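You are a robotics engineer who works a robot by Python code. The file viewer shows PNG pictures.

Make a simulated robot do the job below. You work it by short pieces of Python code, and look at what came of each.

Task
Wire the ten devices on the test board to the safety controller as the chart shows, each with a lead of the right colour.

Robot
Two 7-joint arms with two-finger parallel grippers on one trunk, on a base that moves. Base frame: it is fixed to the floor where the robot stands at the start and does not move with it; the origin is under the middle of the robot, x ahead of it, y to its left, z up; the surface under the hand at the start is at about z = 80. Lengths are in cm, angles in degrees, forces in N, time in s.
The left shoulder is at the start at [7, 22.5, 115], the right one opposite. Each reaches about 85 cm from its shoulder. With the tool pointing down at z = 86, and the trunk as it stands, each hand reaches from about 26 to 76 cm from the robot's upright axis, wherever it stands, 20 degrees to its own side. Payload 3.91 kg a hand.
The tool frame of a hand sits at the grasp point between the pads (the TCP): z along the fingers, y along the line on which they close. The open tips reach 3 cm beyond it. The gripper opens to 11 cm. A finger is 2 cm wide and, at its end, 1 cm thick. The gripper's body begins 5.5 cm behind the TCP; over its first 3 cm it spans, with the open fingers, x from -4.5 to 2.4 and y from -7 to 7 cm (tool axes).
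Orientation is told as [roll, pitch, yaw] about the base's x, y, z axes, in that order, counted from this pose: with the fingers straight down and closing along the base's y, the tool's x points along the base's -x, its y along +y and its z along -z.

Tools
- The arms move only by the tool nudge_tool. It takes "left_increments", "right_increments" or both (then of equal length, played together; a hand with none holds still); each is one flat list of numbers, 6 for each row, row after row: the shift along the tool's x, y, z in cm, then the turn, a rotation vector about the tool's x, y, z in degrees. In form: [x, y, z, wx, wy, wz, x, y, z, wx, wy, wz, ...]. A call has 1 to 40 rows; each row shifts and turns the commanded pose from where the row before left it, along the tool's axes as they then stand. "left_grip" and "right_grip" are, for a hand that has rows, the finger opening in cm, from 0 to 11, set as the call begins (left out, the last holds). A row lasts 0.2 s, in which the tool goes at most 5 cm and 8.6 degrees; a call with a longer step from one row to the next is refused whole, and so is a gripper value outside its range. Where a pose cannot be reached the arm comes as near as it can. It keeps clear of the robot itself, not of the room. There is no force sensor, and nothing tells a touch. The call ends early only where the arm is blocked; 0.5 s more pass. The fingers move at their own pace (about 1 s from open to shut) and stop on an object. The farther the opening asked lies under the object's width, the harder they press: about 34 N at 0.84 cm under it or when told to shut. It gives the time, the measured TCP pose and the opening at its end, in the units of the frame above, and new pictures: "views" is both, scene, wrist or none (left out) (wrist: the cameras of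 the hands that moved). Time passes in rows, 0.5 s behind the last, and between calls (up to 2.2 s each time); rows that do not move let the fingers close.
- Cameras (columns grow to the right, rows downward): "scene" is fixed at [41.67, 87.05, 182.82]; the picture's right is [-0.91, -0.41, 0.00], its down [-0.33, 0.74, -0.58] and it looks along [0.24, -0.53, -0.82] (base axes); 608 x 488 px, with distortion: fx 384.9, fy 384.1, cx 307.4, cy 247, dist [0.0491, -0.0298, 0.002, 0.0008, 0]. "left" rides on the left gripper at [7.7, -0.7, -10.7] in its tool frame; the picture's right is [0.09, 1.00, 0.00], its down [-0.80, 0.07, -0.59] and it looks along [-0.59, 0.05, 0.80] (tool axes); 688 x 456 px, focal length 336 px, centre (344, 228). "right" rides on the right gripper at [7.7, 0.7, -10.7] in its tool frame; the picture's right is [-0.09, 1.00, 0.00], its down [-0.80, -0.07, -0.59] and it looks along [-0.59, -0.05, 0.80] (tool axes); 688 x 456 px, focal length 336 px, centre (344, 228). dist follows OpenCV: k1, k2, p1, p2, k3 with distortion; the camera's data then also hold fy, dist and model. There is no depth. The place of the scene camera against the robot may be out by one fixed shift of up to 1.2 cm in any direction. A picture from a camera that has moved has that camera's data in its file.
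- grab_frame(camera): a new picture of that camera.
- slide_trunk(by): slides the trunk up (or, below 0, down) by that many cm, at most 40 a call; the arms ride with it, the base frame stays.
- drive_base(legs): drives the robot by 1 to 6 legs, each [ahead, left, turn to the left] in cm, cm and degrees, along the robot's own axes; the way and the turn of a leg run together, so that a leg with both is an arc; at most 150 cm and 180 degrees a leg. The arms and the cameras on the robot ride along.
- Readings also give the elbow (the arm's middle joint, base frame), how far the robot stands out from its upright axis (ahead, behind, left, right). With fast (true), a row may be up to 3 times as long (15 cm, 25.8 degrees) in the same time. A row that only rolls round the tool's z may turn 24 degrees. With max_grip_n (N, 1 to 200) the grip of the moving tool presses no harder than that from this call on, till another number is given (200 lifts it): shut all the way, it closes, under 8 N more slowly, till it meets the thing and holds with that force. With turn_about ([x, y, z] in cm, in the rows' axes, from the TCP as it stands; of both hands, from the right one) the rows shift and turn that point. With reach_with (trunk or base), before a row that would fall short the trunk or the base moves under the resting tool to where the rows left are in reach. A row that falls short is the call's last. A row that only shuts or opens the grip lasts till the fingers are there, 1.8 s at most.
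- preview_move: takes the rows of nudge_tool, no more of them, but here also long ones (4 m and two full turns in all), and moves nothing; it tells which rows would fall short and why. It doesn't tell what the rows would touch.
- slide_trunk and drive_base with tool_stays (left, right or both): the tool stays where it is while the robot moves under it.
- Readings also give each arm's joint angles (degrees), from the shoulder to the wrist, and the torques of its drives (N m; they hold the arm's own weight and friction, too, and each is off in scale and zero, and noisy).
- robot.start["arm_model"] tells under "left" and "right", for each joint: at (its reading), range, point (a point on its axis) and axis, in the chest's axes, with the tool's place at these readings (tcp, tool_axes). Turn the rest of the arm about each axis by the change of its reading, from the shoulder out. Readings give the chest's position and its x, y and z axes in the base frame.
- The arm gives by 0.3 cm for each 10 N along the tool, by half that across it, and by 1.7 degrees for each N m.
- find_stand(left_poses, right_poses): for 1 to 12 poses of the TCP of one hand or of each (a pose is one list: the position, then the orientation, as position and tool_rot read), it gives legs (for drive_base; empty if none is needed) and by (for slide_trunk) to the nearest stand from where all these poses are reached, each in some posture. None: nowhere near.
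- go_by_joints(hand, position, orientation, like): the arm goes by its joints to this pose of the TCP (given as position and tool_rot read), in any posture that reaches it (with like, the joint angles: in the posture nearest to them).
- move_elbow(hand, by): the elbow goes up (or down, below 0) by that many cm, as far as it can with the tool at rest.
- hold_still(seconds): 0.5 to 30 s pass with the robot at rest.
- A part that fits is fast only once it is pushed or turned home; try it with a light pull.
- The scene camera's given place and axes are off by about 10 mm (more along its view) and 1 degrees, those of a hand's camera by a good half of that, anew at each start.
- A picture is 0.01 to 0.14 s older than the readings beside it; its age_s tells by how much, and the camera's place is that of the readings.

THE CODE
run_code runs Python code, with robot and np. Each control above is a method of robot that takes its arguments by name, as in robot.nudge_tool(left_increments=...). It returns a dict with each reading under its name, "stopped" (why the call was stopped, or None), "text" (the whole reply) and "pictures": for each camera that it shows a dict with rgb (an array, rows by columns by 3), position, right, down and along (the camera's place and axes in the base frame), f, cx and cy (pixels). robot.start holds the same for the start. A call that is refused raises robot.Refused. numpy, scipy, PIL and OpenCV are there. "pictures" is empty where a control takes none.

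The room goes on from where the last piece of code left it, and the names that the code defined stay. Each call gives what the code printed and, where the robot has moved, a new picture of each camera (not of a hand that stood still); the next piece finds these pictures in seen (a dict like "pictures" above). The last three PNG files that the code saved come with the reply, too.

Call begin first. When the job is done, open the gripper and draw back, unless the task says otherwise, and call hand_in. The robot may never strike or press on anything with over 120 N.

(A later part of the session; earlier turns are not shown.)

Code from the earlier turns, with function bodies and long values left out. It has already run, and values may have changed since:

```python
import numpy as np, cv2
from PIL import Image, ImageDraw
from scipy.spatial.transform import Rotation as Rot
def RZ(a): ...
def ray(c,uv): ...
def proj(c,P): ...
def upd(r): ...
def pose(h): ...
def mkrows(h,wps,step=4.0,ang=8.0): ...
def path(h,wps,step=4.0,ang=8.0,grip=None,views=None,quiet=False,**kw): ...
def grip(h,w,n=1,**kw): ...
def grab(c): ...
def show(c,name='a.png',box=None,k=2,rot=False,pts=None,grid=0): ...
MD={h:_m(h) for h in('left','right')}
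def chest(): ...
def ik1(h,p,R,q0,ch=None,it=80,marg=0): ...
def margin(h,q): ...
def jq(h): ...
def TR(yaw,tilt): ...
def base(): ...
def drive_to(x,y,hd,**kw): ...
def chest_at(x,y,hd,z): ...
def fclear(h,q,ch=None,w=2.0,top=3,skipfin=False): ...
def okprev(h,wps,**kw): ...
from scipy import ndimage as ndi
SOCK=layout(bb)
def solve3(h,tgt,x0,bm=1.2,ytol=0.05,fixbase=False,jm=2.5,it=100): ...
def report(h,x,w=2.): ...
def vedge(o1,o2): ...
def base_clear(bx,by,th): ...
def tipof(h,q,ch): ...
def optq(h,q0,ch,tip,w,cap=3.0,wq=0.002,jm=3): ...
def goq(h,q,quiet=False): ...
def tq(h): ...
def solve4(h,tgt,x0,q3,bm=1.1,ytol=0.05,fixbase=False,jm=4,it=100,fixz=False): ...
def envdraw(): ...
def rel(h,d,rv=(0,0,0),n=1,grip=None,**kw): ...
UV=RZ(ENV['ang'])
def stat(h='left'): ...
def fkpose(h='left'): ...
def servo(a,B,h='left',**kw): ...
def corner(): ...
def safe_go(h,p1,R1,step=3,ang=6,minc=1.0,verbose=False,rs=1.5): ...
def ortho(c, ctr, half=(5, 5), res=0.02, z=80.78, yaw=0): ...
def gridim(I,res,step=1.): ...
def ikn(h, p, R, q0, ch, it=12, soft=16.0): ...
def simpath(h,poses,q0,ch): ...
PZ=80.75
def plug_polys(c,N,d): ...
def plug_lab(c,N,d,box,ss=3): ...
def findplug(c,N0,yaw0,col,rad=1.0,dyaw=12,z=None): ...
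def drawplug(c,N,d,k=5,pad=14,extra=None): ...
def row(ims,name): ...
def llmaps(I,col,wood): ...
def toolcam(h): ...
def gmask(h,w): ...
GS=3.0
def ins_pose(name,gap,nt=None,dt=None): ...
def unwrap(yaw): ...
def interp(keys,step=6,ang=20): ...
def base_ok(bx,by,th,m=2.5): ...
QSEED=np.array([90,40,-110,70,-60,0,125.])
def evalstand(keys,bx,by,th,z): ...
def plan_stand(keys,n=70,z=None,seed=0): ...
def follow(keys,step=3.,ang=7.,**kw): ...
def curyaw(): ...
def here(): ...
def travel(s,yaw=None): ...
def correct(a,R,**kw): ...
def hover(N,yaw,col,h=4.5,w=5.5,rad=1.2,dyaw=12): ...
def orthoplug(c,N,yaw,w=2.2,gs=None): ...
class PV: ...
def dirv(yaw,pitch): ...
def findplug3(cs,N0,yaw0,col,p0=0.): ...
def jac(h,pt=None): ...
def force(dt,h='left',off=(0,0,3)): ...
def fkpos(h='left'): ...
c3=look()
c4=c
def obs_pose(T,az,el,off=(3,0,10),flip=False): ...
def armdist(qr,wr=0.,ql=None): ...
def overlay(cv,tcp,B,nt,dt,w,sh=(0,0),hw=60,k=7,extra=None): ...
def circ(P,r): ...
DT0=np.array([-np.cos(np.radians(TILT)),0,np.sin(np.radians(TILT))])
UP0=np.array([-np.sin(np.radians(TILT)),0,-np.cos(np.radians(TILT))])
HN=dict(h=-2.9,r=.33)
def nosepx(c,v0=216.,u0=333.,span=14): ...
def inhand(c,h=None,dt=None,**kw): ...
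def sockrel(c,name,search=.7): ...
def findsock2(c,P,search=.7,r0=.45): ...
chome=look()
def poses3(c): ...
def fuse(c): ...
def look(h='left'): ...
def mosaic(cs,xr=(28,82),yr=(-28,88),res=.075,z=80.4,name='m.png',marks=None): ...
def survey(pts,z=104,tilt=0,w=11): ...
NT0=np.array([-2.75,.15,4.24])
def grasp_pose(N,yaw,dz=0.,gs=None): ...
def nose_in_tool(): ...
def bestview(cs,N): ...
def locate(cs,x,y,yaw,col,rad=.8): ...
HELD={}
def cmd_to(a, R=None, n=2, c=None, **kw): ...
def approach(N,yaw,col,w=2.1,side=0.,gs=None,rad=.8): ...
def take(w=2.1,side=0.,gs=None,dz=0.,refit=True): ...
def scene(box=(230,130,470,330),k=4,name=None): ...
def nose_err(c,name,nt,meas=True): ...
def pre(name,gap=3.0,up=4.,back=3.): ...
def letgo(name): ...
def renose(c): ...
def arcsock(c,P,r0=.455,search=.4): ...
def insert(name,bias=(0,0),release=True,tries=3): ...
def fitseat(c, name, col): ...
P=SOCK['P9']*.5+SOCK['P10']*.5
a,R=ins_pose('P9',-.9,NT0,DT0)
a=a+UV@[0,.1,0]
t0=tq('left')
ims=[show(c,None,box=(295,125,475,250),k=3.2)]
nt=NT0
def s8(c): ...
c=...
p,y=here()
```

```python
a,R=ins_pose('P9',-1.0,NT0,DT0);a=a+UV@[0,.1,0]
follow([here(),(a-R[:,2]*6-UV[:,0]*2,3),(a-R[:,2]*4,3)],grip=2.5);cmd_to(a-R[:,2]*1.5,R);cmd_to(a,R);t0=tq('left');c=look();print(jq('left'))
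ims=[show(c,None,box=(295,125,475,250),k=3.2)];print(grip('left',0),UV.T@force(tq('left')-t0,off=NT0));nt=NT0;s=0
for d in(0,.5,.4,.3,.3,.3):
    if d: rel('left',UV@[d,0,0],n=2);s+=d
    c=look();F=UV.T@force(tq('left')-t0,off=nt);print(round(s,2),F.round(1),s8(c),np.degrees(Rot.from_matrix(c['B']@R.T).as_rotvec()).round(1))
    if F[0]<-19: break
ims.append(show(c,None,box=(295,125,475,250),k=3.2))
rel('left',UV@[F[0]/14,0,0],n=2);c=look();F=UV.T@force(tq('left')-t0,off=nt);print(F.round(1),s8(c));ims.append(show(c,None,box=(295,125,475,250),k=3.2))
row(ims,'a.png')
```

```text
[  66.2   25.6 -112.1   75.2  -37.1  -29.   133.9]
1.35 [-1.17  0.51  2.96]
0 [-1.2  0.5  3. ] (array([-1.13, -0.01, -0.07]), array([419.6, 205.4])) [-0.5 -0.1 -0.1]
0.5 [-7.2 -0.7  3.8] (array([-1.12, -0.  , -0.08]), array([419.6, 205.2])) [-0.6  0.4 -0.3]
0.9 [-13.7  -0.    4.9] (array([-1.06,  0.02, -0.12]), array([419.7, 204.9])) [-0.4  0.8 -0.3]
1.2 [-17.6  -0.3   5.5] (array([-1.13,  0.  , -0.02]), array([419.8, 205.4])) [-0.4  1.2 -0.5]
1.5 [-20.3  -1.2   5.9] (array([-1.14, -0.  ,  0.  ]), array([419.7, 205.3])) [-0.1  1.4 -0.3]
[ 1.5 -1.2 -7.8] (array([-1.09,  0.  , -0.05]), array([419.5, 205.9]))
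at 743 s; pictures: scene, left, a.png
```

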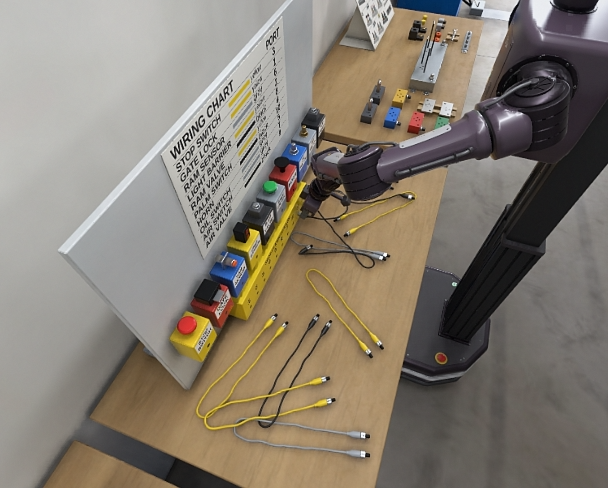

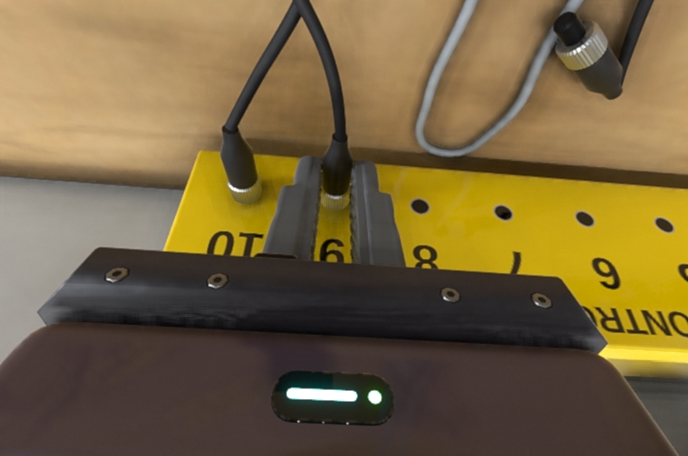

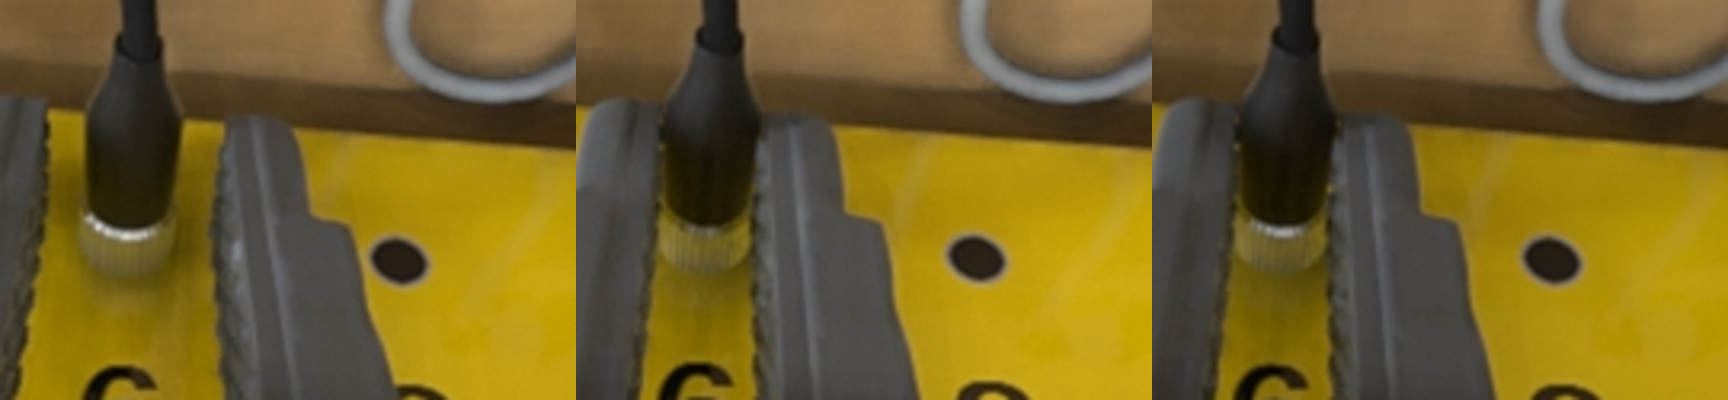

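```python
src='''
def seatview(names,off=(-7.5,0,5),tilt=8,w=6,k=5,move=True):
    P=np.mean([SOCK[n] for n in names],0);wp=(P+UV@np.array(off,float),TR(3,tilt))
    if move:
        q,e=ik1('left',*wp,jq('left'))
        if fclear('left',q,w=w)[0][0]<1.2 or not okprev('left',[wp])[0]: print('no view',fclear('left',q,w=w));return None
        path('left',[wp],step=2,grip=w,quiet=True)
    c=look();u=proj(c,P-UV[:,0]*2);hw=42*len(names)+5;b=np.round([u[0]-hw,u[1]-55,u[0]+hw,u[1]+55]);I=show(c,None,box=b,k=k);D=ImageDraw.Draw(I)
    for n in names:
        for _,l,H in plug_polys(c,SOCK[n]+UV[:,0]*1.1,UV[:,0]):
            if l>1: D.line([tuple(q) for q in (np.r_[H,H[:1]]-b[:2]+.5)*k],fill=(255,0,255))
    return I
'''
open('lib21.py','w').write(src);exec(src)
letgo('P9');seatview(['P9','P10']).save('a.png')
```

```text
at 747 s; pictures: scene, left, a.png
```

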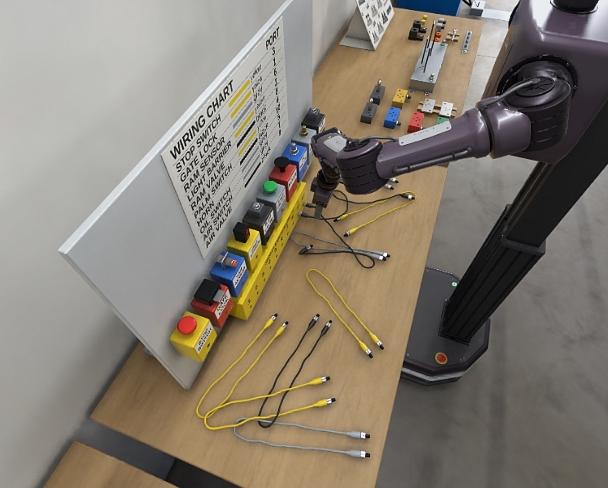

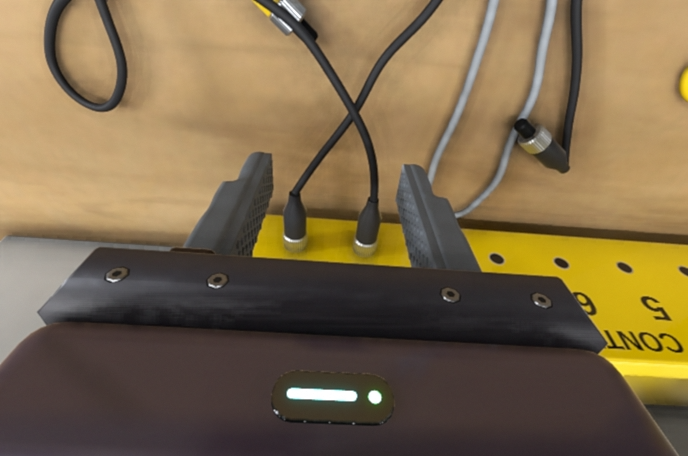

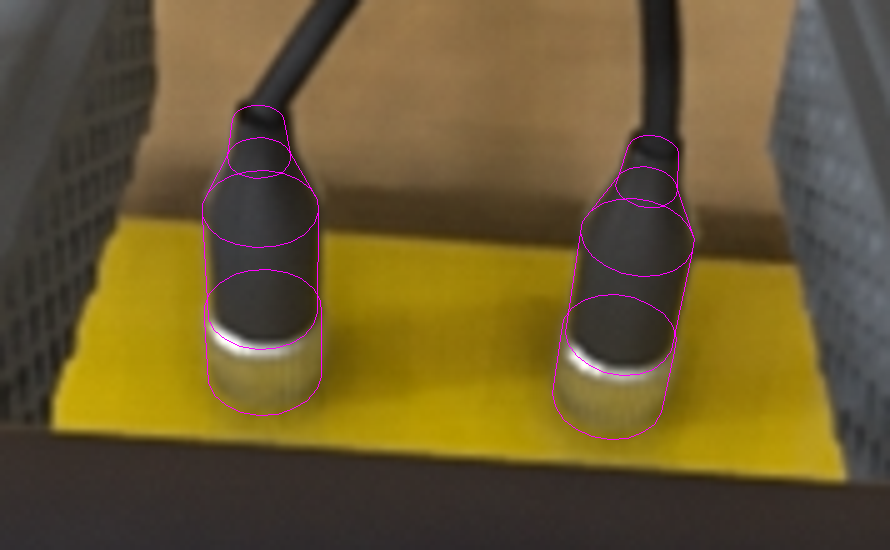

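```python
s=open('lib20.py').read()
i=s.index("    F,dep,c=stp(2.15-cmd,4)")
s=s[:i]+'''    F,dep,c=stp(2.3-cmd,4);print(' home',F.round(1),round(dep,2));cmd=2.3
    for i in range(3):
        if F[0]>-14.5: d=min(.5,(F[0]+17)/14);F,dep,c=stp(d);cmd+=d;print(' more',F.round(1),round(dep,2))
    ims.append(show(c,None,box=box,k=3.2));d0=dep;top=cmd;F0=F[0]
    d=(F[0]+1)/14;F,dep,c=stp(d,2);cmd+=d;d1=dep;print(' slack',F.round(1),round(dep,2))
    for i in range(3):
        if F[0]<2.8 and dep>.75: d=max(-.4,(F[0]-4.2)/14);F,dep,c=stp(d);cmd+=d;print(' pull',F.round(1),round(dep,2))
    good=F[0]>2.5 and F0<-13 and (dep+d1+d0)/3>.9 and dep>.8
    F,dep,c=stp(top-cmd,3);F2,dep2,c=stp(min(0,F[0]+1.5)/14,2);print(' press',F.round(1),round(dep,2),'rest',F2.round(1),round(dep2,2),'OK' if good else 'NOT SURE')
    if good and release: letgo(name)
    return good
def evalstand(keys,bx,by,th,z,ins=True):
    ch=chest_at(bx,by,th,z);P=interp(keys,10,25)
    q,e=ikn('left',*P[0],QSEED+[0,0,0,0,0,0,keys[0][1]-th] if keys[0][1]>-200 else QSEED+[0,0,0,0,0,0,-250],ch,it=30);ms=[];qs=[]
    for p,R in P:
        q,e=ikn('left',p,R,q,ch);m=margin('left',q) if e<.15 else -e
        if e<.15: m=min(m,(q[3]-(35 if not ms else 12))/2)
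        ms.append(m);qs.append(q)
        if m<0: break
    return min(ms),qs
def plan_stand(keys,n=110,z=None,seed=0):
    g=np.random.default_rng(seed);pts=np.array([k[0] for k in keys]);b=base();z0=chest()[0][2];best=[]
    if base_ok(*b,m=1.5): best.append((min(evalstand(keys,*b,z0)[0],14)+3,b[0],b[1],b[2],z0))
    if best and best[0][0]>13: return np.round(best[0],2)
    ctr=(pts.min(0)+pts.max(0))/2;k=0
    while len(best)<n and k<3000:
        k+=1
        if len(best)>n*.55: x=np.array(max(best)[1:])+g.normal(0,1,4)*[3,4,0,2]
        else: x=np.array([ctr[0]-g.uniform(34,56),ctr[1]-g.uniform(2,38),3,g.uniform(124,142)])
        x[3]=np.clip(x[3],122,142) if z is None else z
        if base_ok(*x[:3]): best.append((min(evalstand(keys,*x)[0],14),*x))
    return np.round(max(best),2)
'''
open('lib20.py','w').write(s);exec(s)
p,y=here();follow([(p,y),(p+[-8,0,10],3)])
SR=survey([(60,8),(52,4)],z=103);mosaic(SR,xr=(32,84),yr=(-34,34),res=.06)
```

```text
skip 52 4 left hand would fall short: row 2, 3 (row 2: joint 5, 7 at its end (1 is at the shoulder); short by 1.8 cm and 0.0 degrees; another posture of the arm
at 750 s; pictures: scene, left, m.png
```

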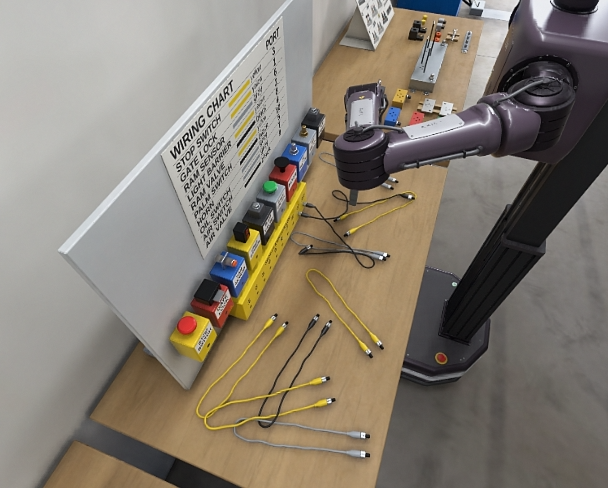

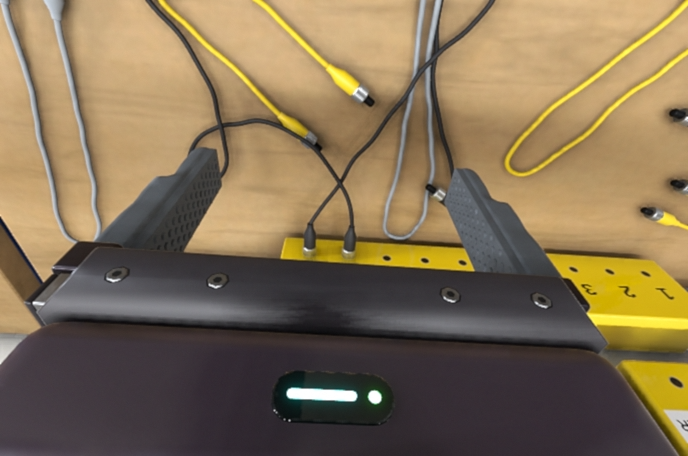

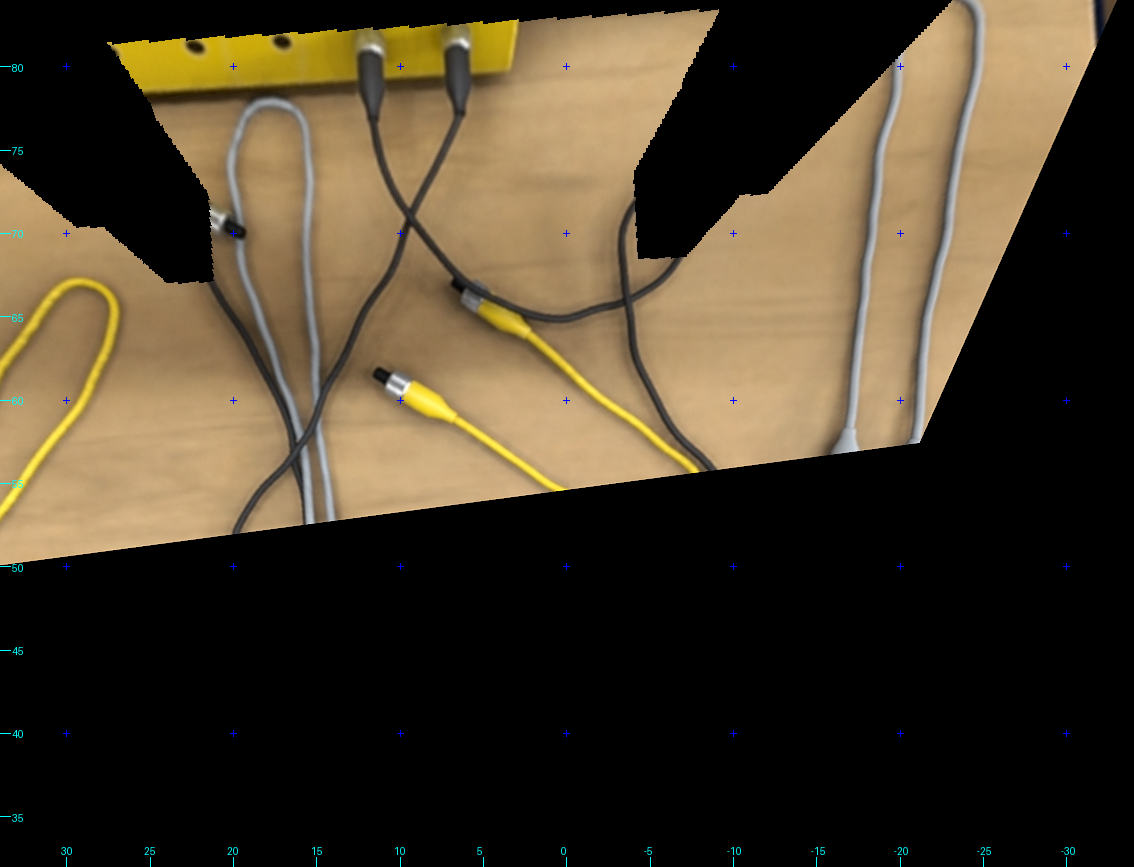

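```python
def keys_for(name,N,yaw,via=None):
    ai,_=ins_pose(name,-1.1);ag,_=grasp_pose(N,yaw)
    return [(ai,3),(ai+[-8,0,3],3)]+(via or [])+[(ag+[0,0,12],yaw),(ag,yaw)]
s=plan_stand(keys_for('D10',[44.5,-17,PZ],-150));print(s)
print(travel(s));print(base(),chest()[0])
SR=survey([(50,-12)],z=100);mosaic(SR,xr=(32,84),yr=(-34,34),res=.06)
```

```text
[ 14.    13.44 -49.16   3.   142.  ]
left at [ 64.13  19.56 105.94] [0.3, -21.9, 2.5] err [ 0.1  -0.39 -0.06] 0.3 w 10.95
base [ 9.4  -4.49  3.1 ]
base [ 11.64 -49.33   2.8 ]
base [ 13.41 -48.79   3.  ]
True
[ 13.41 -48.79   3.  ] [ 13.57 -49.45 142.26]
at 761 s; pictures: scene, right, left, m.png
```

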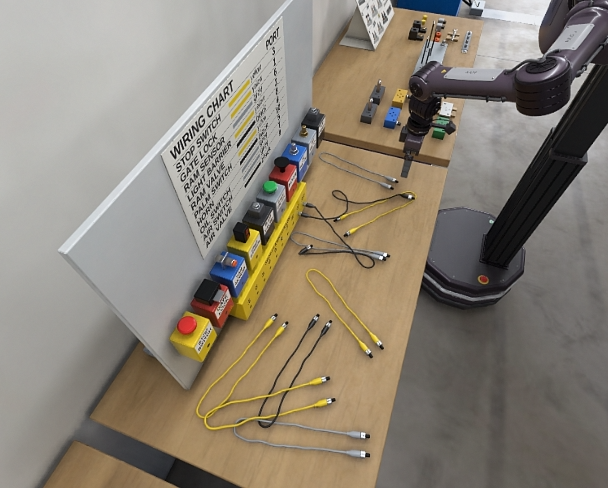

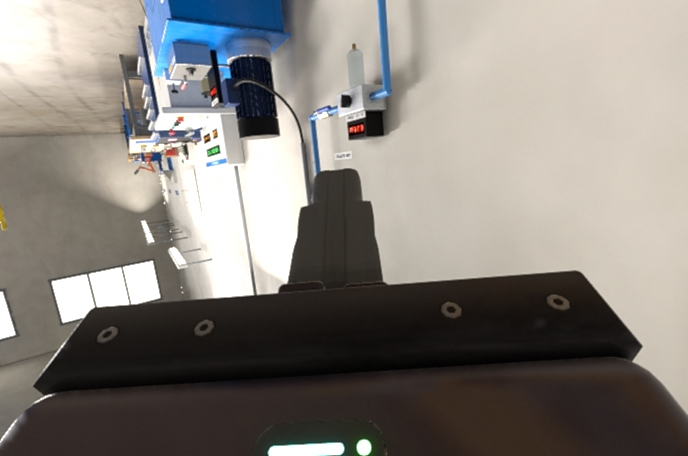

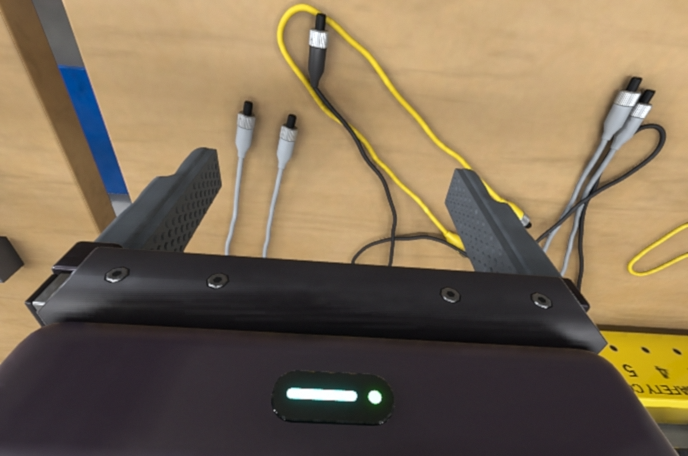

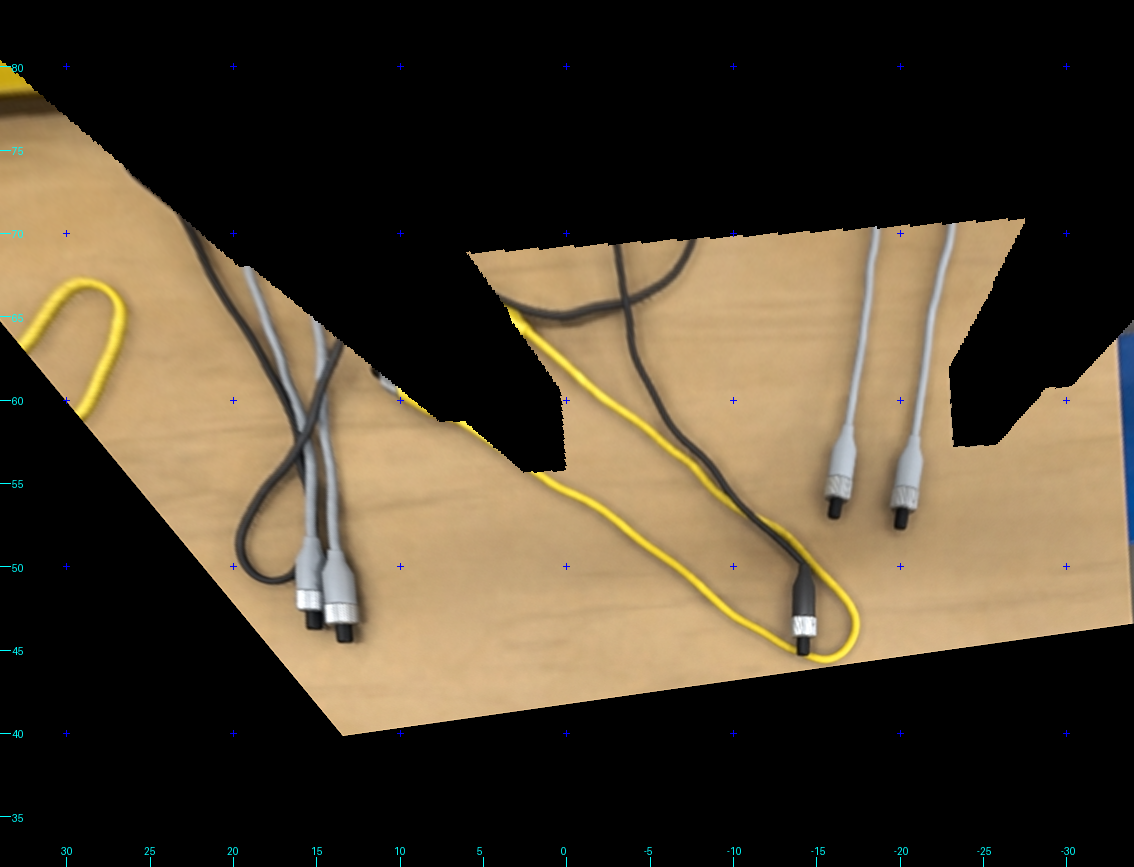

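```python
src='''
def orthoplug(c,N,yaw,w=2.2,gs=None):
    gs=GS if gs is None else gs;d=RZ(yaw)[:,0];I,X,M=ortho(c,N-d*2.7,(4.2,4.2),.02,z=80.25,yaw=yaw);J=Image.fromarray(I);D=ImageDraw.Draw(J);c0=I.shape[0]//2
    for s in(-1,1): D.rectangle([min(c0+s*w/2/.02,c0+s*(w/2+1)/.02),c0+(gs-2.7-.3)/.02,max(c0+s*w/2/.02,c0+s*(w/2+1)/.02),c0+(gs-2.7+.95)/.02],outline=(0,255,255))
    return J
'''
open('lib22.py','w').write(src);exec(src)
approach(np.array([44.7,-14.2,PZ]),180,'K',w=1.9,gs=2.8);row(HELD['ims'],'a.png')
```

```text
plug [ 44.76 -14.29  80.75] -180.7 score 1.55 [(11.5, 'body', 'table'), (13.8, 'box', 'table')]
at 769 s; pictures: scene, left, a.png
```

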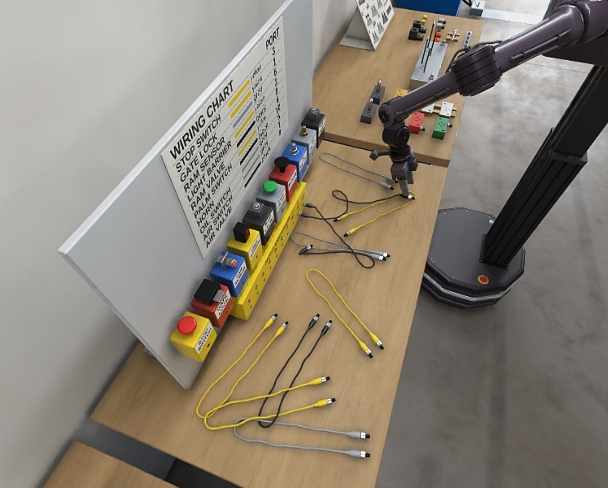

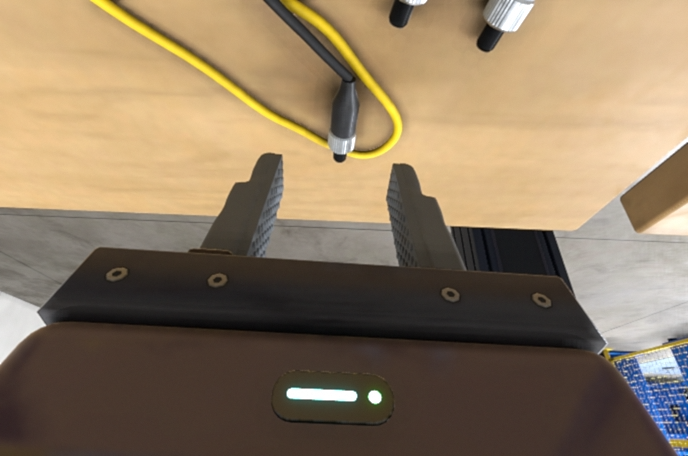

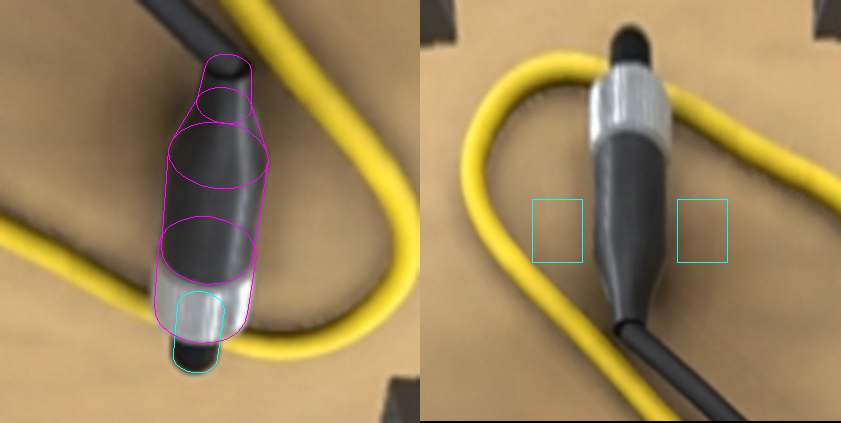

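```python
ok=take(w=1.9,gs=2.8);ims=HELD['ims'][2:]
if ok:
    p,y=here();ok=follow([(p,y),(p+[2,0,14],y),([60,-12,104],-60)],step=2.5) and pre('D10',up=1.5,back=4)
    c=look();print(fclear('left',jq('left')),jq('left'),renose(c),nose_err(c,'D10',HELD['nt']));ims.append(show(c,None,box=(270,110,400,270),k=3.2))
row(ims,'a.png')
```

```text
refit [-0.17 -0.06  0.  ] 0.0 1.5
down: dz -0.08 F [ 0.4 -0.3  0.9]
width 1.35 1.35 h -2.94 nose [-2.63  0.13  4.23] [332.7 214.7] 148
[(4.8, 'fin', 'dev'), (4.9, 'box', 'dev'), (6.7, 'body', 'dev')] [ 68.6  51.7 -87.5  72.8 -50.7 -14.7 105.6] (array([-2.61,  0.13,  4.27]), array([332.71, 214.06]), np.float64(-0.7422342448990022)) (array([2.9 , 0.06, 0.01]), True)
at 783 s; pictures: scene, left, a.png
```

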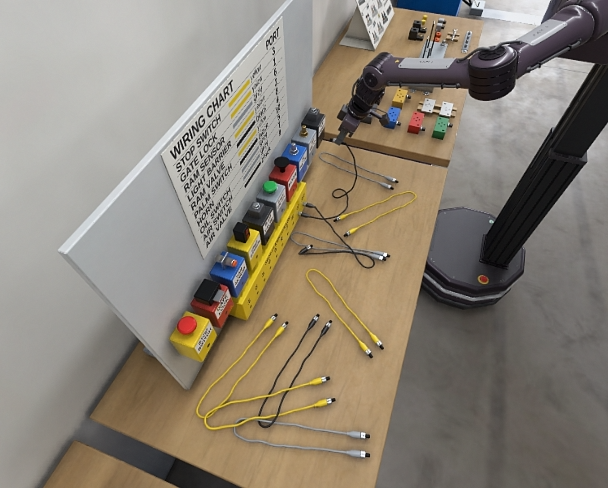

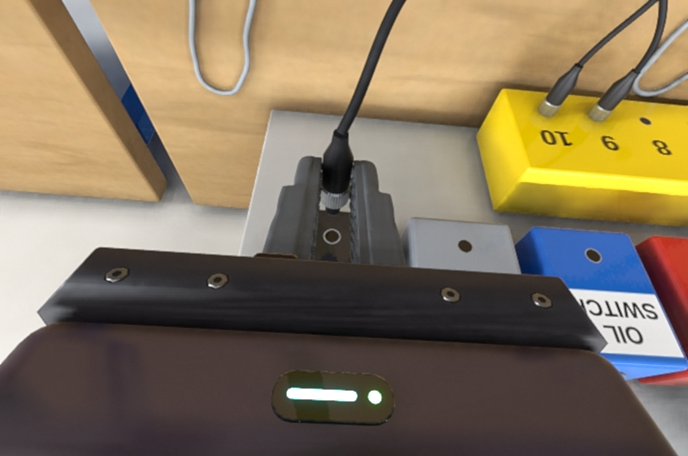

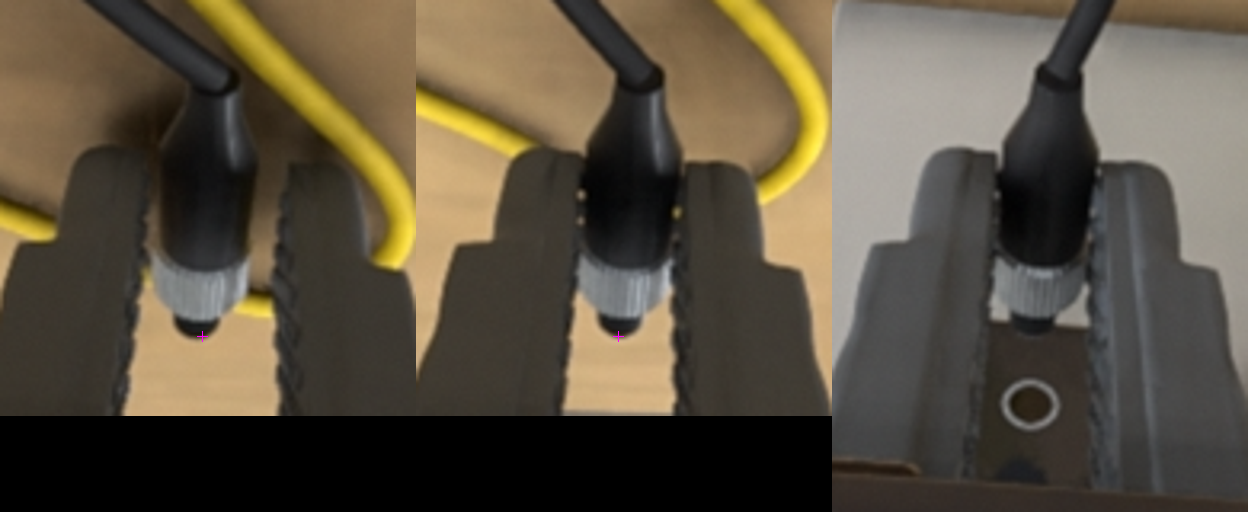

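```python
print(insert('D10'));row(HELD['ims'],'a.png')
```

```text
e1 [2.9  0.06 0.05] True pitch -0.7
e2 [ 2.08  0.   -0.43] True 7.1
e3 [0.63 0.03 0.02] (np.float64(0.01), 60)
 touch [-3.7 -0.6 -0.2] 0.08
 half [-6.2 -0.2  0.2] 0.06
 blocked, hole at [ 0.   -0.01 -0.01]
e2 [2.1  0.01 0.44] True -0.4
e3 [ 0.76  0.03 -0.08] (np.float64(0.007), 60)
 touch [-2.8 -0.7  0.5] 0.29
 half [-4.9 -0.2 -0.6] 0.68
 home [-14.9  -1.6   0.4] 1.2
 slack [-7.2  0.5  2.7] 1.19
 pull [-3.1  0.3  1.9] 1.11
 pull [2.8 1.1 2.1] 1.14
 press [-13.1  -1.5  -0.2] 1.16 rest [-8.2  0.6  2.5] 1.18 OK
True
at 798 s; pictures: scene, left
```

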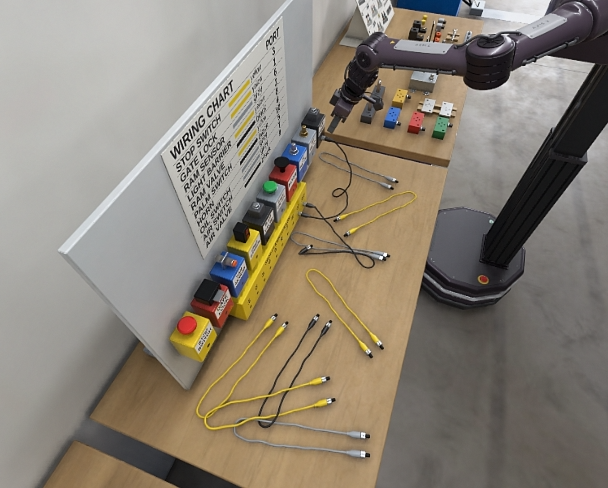

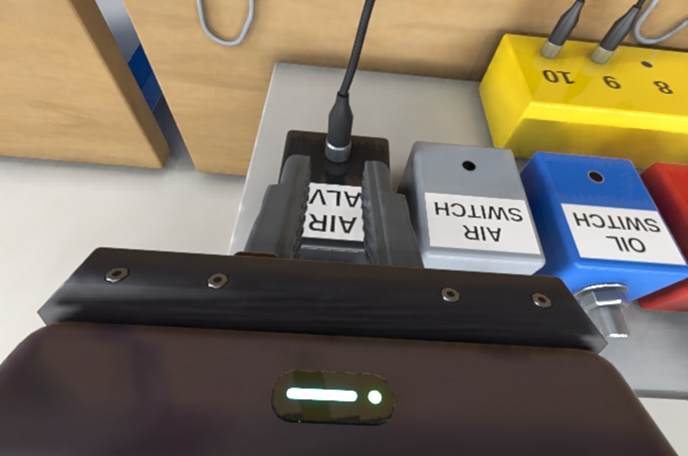

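```python
src='''
def row(ims,name,W=1800):
    ims=[i for i in ims if i is not None];pos=[];x=y=h=0
    for i in ims:
        if x and x+i.width>W: x=0;y+=h;h=0
        pos.append((x,y));x+=i.width;h=max(h,i.height)
    I=Image.new('RGB',(max(p[0]+i.width for p,i in zip(pos,ims)),y+h))
    for p,i in zip(pos,ims): I.paste(i,p)
    I.save(name)
def nutpx(c,px,span=6):
    G=c['rgb'].astype(float).max(2);vs=np.arange(px[1]-5-span,px[1]-5+span,.25);us=np.arange(-2,2.01,.5)
    pr=ndi.map_coordinates(G,[vs[:,None]+us[None]*.08,px[0]+us[None]-(vs[:,None]-px[1])*.08],order=1).mean(1)
    s=[pr[i-10:i-4].mean()-pr[i+4:i+9].mean()-max(0,pr[i+4:i+9].mean()-65) for i in range(10,len(vs)-9)];i=int(np.argmax(s))+10
    g=np.maximum(-np.gradient(pr),0)[i-6:i+7];g=np.maximum(g-.3*g.max(),0);return (g*vs[i-6:i+7]).sum()/g.sum(),max(s)
def renose(c):
    if 'vn' not in HELD: return None
    vn,sn=nutpx(c,HELD['px'],span=8);pv=HELD['px'][1]+(vn-HELD['vn'])*1.4
    px,s=nosepx(c,v0=pv,span=7)
    if s<25 or abs(px[1]-pv)>1.2:
        if sn<25: return None
        px=np.array([HELD['px'][0]-.4-(pv-HELD['px'][1])*.08,pv])
    n0=HELD['nt'];o,d=ray(c,px);o=c['B'].T@(o-c['tcp']);d=c['B'].T@d
    t=((n0-o)@DT0)/(d@DT0);n=o+d*t-UP0*HN['r'];return n,px,np.degrees((n-n0)@UP0/3.3)
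def unwrap(yaw,top=62): return (yaw-top)%360-360+top
'''
open('lib23.py','w').write(src);exec(src)
s=open('lib18.py').read().replace("HELD.update(h=h,nt=nt,px=px)","HELD.update(h=h,nt=nt,px=px,vn=nutpx(c3,px)[0],c3=c3)");open('lib18.py','w').write(s);H=HELD;exec(s);HELD=H
s=open('lib20.py').read().replace("F2,dep2,c=stp(min(0,F[0]+1.5)/14,2);","F2,dep2,c=stp(min(0,F[0]+1.5)/14,2)\n    for i in range(2):\n        if F2[0]<-3.5: F2,dep2,c=stp((F2[0]+1.5)/14)\n    ");open('lib20.py','w').write(s);exec(s);exec(src)
print([np.round(nutpx(c_,HELD['px'],8),1) for c_ in HELD['cs'][:2]],nutpx(c3,[333,216.5]),nutpx(c4,[333,216.5]))
I=seatview(['D10'],off=(-8.5,0,5),tilt=8)
p,y=here();follow([(p,y),([60,-8,106],3)])
SR=survey([(56,0)],z=103);row([I,mosaic(SR,xr=(38,80),yr=(-30,30),res=.07,name=None)],'a.png')
```

```text
[array([208.8,  78.9]), array([208.8,  77.8])] (np.float64(211.7108027678919), np.float64(108.0712251851852)) (np.float64(211.43764170173094), np.float64(85.06747185185185))
at 803 s; pictures: scene, left, a.png
```

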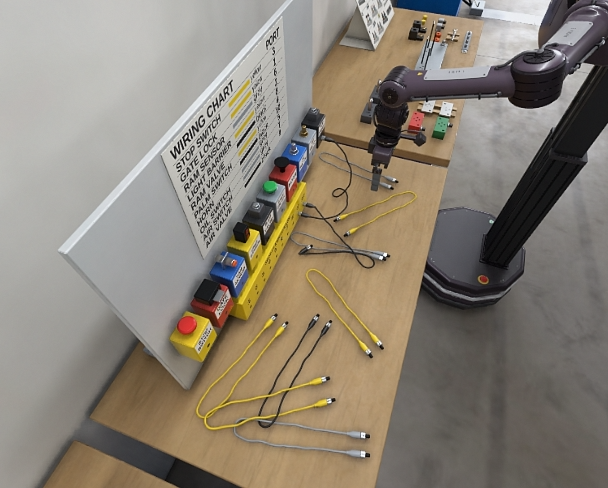

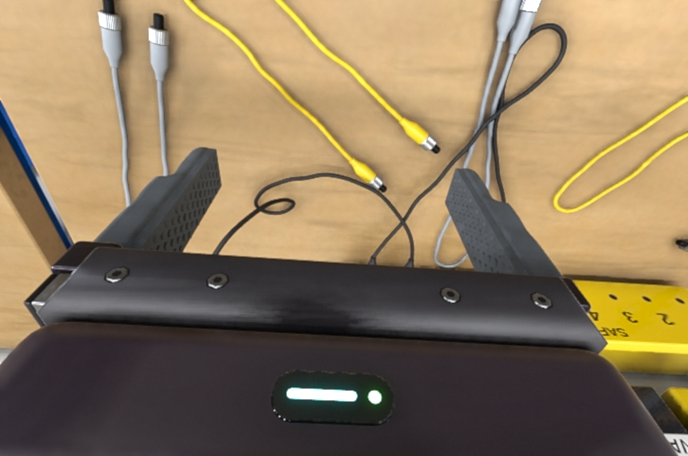

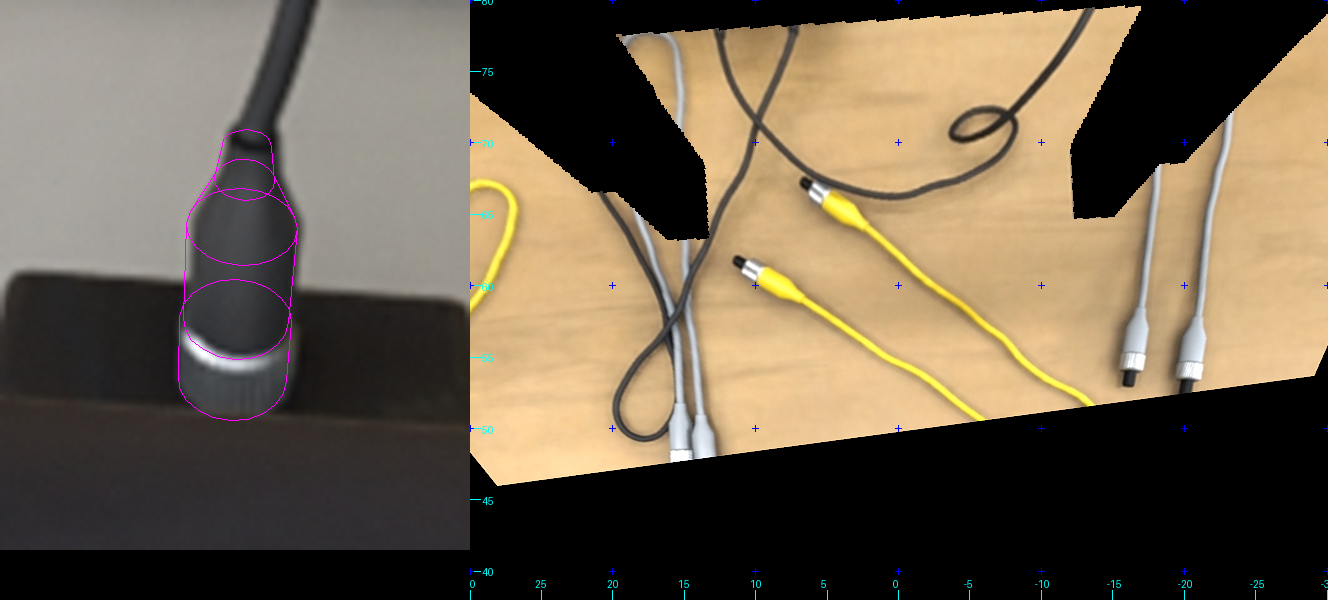

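```python
N,yw,c=locate(SR,61.5,11.2,57,'Y');ag,_=grasp_pose(N,yw)
def reach(P,yaw,tilt,b=None,z=None):
    b=base() if b is None else b;ch=chest_at(*b,chest()[0][2] if z is None else z);q,e=ikn('left',P,TR(yaw,tilt),QSEED+[30,0,0,0,0,0,yaw-b[2]],ch,it=40);return q.round(0),round(e,2),round(margin('left',q))
for tl in(22,40,60): print(tl,reach([55,-15,148],3,tl),reach([55,-5,148],3,tl))
print(plan_stand([(ag+[0,0,10],yw),(ag,yw),(ag+[0,0,15],yw),([55,2,125],20)]))
print(plan_stand([(ins_pose('P4',-1.1)[0],3),([66,32,100],3),([55,27,120],3)]))
```

```text
Y [61.7  11.3  80.75] 59.6 1.48
22 (array([ 170.,   53., -136.,  108.,  -84.,   34.,  131.]), np.float64(3.79), 0) (array([ 170.,   60., -144.,   97.,  -84.,   29.,  111.]), np.float64(6.75), 0)
40 (array([ 170.,   70., -120.,  122.,  -84.,   16.,  138.]), np.float64(3.75), 0) (array([ 166.,   81., -112.,  110.,  -84.,    9.,  116.]), np.float64(9.73), 0)
60 (array([ 156.,   86., -100.,  136.,  -84.,   -3.,  140.]), np.float64(1.68), 0) (array([126.,  99., -73., 125., -82.,  -1., 116.]), np.float64(0.0), 2)
[  1.38  13.41 -48.79   3.   141.88]
[  8.94   9.7    6.21   3.   129.48]
at 803 s; pictures: none, as the robot has not moved
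```

```python
b0=np.array([0,0,0.])
for tl in(22,45,65,80,95):
    print(tl,[ (dx,dy,reach([dx,dy,149],0,tl,b0,143)[2] if reach([dx,dy,149],0,tl,b0,143)[1]<.15 else None) for dx in(45,55,65,75) for dy in(10,25,40)])
print(MD['left']['rng'].tolist())
for b in([10,-30,3],[5,-30,3],[10,-35,15],[14,-12,25],[10,-20,25]):
    print(b,base_ok(*b),reach(ag,yw,22,np.array(b,float),136),reach(ag+[0,0,15],yw,22,np.array(b,float),136))
```

```text
22 [(45, 10, 8), (45, 25, 1), (45, 40, None), (55, 10, 16), (55, 25, 9), (55, 40, 1), (65, 10, 11), (65, 25, 9), (65, 40, 2), (75, 10, None), (75, 25, None), (75, 40, None)]
45 [(45, 10, None), (45, 25, 0), (45, 40, None), (55, 10, 8), (55, 25, 13), (55, 40, 8), (65, 10, 15), (65, 25, 15), (65, 40, 15), (75, 10, 16), (75, 25, 19), (75, 40, 21)]
65 [(45, 10, None), (45, 25, 3), (45, 40, 8), (55, 10, 0), (55, 25, 15), (55, 40, 21), (65, 10, 19), (65, 25, 27), (65, 40, 34), (75, 10, 31), (75, 25, 38), (75, 40, 36)]
80 [(45, 10, None), (45, 25, None), (45, 40, 7), (55, 10, None), (55, 25, 13), (55, 40, 22), (65, 10, 21), (65, 25, 33), (65, 40, 36), (75, 10, 37), (75, 25, 36), (75, 40, 35)]
95 [(45, 10, None), (45, 25, None), (45, 40, 3), (55, 10, 16), (55, 25, 9), (55, 40, 18), (65, 10, 33), (65, 25, 29), (65, 40, 32), (75, 10, 29), (75, 25, 29), (75, 40, 32)]
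[[-66.0, 170.0], [-23.0, 147.0], [-147.0, 147.0], [2.0, 144.0], [-84.0, 84.0], [-115.0, 115.0], [-172.0, 172.0]]
[10, -30, 3] True (array([ 45.,  45., -72.,  71., -55., -44., 158.]), np.float64(0.0), 14) (array([ 60.,  53., -71.,  90., -84., -39., 172.]), np.float64(2.49), 0)
[5, -30, 3] True (array([ 54.,  37., -81.,  57., -54., -37., 157.]), np.float64(0.0), 15) (array([ 65.,  46., -74.,  77., -81., -38., 172.]), np.float64(0.15), 0)
[10, -35, 15] True (array([ 62.,  29., -96.,  55., -51., -29., 157.]), np.float64(0.0), 15) (array([ 71.,  39., -83.,  75., -76., -34., 166.]), np.float64(0.0), 6)
[14, -12, 25] True (array([ 46.,   0., -76.,  55., -58., -63., 156.]), np.float64(0.0), 16) (array([  25.,  -16.,  -21.,   74.,  -84., -114.,  143.]), np.float64(0.59), 0)
[10, -20, 25] True (array([ 57.,   1., -88.,  43., -56., -43., 157.]), np.float64(0.0), 15) (array([ 58.,   5., -61.,  61., -84., -62., 171.]), np.float64(3.56), 0)
at 803 s; pictures: none, as the robot has not moved
```

```python
H=HELD;s=open('lib18.py').read().replace("def approach(N,yaw,col,w=2.1,side=0.,gs=None,rad=.8):","def approach(N,yaw,col,w=2.1,side=0.,gs=None,rad=.8,via=None):").replace("([a[0],a[1],zt],yaw),(a,yaw)]","*(via or [([a[0],a[1],zt],np.clip(yaw,-255+base()[2],25+base()[2]))]),(a,yaw)]");open('lib18.py','w').write(s);exec(s);HELD=H
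print(travel([0,7,-30,3,136]))
if approach(N,yw,'Y') and HELD['s']>.9: print(take())
row(HELD['ims'],'a.png')
```

```text
base [  6.63 -30.39   2.6 ]
True
plug [61.57 11.29 80.75] 59.5 score 1.5 [(11.7, 'body', 'table'), (13.9, 'body', 'dev')]
refit [-0.09 -0.04  0.  ] 0.6 1.44
down: dz 0.02 F [ 0.3  0.1 -0.5]
width 1.37 1.36 h -2.93 nose [-2.74  0.07  4.26] [331.6 216. ] 125
True
at 816 s; pictures: scene, right, left, a.png
```

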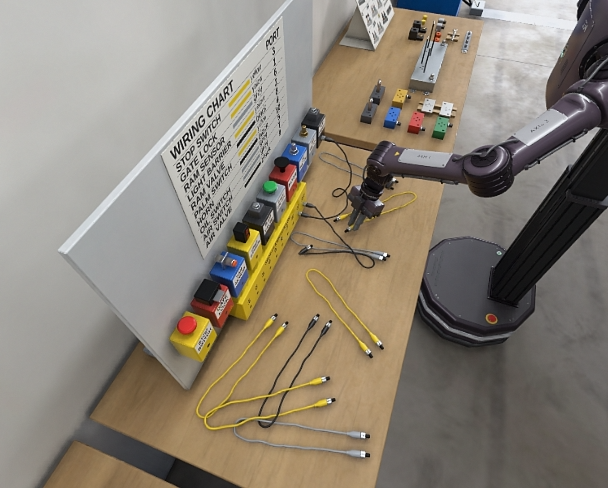

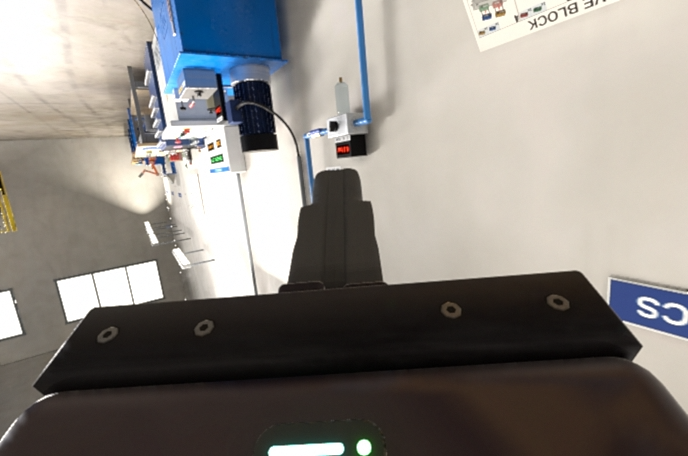

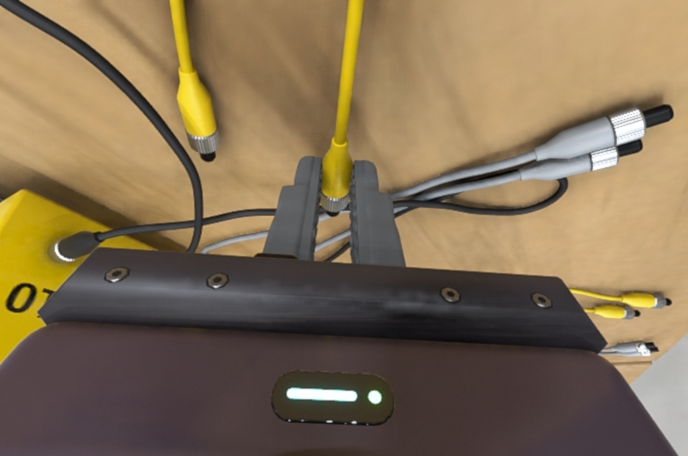

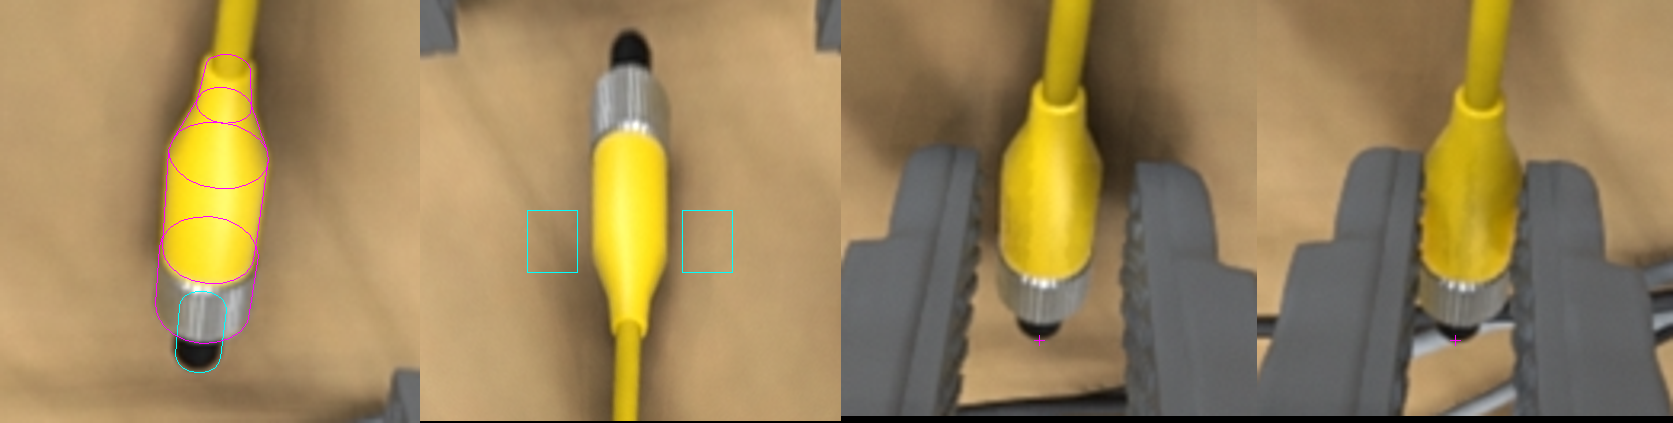

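```python
src='''
def trunk_to(z,**kw):
    d=z-chest()[0][2]
    if abs(d)>.8: upd(robot.slide_trunk(by=float(d),**kw))
def mv(wps,step=2.,ang=7.):
    ok,t=okprev('left',wps,step=step,ang=ang) if len(mkrows('left',wps,step,ang)[0])<=40 else okprev('left',wps,step=8,ang=20)
    if not ok: print('PREVIEW',t[:300]);return False
    r=path('left',wps,step=step,ang=ang,quiet=True);return not r['stopped'] and np.linalg.norm(pose('left')[0]-wps[-1][0])<.8
def hold(s): upd(robot.hold_still(seconds=s))
def scene(box=(230,130,470,330),k=4,name=None): return show(grab('scene'),name,box=box,k=k)
'''
open('lib24.py','w').write(src);exec(src)
p,y=here();ims=[]
ok=follow([(p,y),(p+[0,0,5],y-10),([57,3,105],10)],step=2)
if ok:
    trunk_to(143);drive_to(-3,-18,3,tool_stays='left');print(pose('left')[0],jq('left'));ims.append(scene((270,60,470,300),2.6))
    print(mv([([58,0,130],TR(3,25)),([58,0,149],TR(3,32))],step=1.2));ims.append(scene((270,60,470,300),2.6));hold(3);ims.append(scene((270,60,470,300),2.6));print(jq('left'))
row(ims,'a.png')
```

```text
base [ -2.84 -17.63   2.5 ]
[ 57.32   2.78 111.95] [ 73.1  35.6 -75.3  81.8 -77.3 -31.  136.3]
True
[ 142.9   24.2 -118.5   79.7  -73.8   21.7  144.3]
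at 836 s; pictures: scene, right, left, a.png
```

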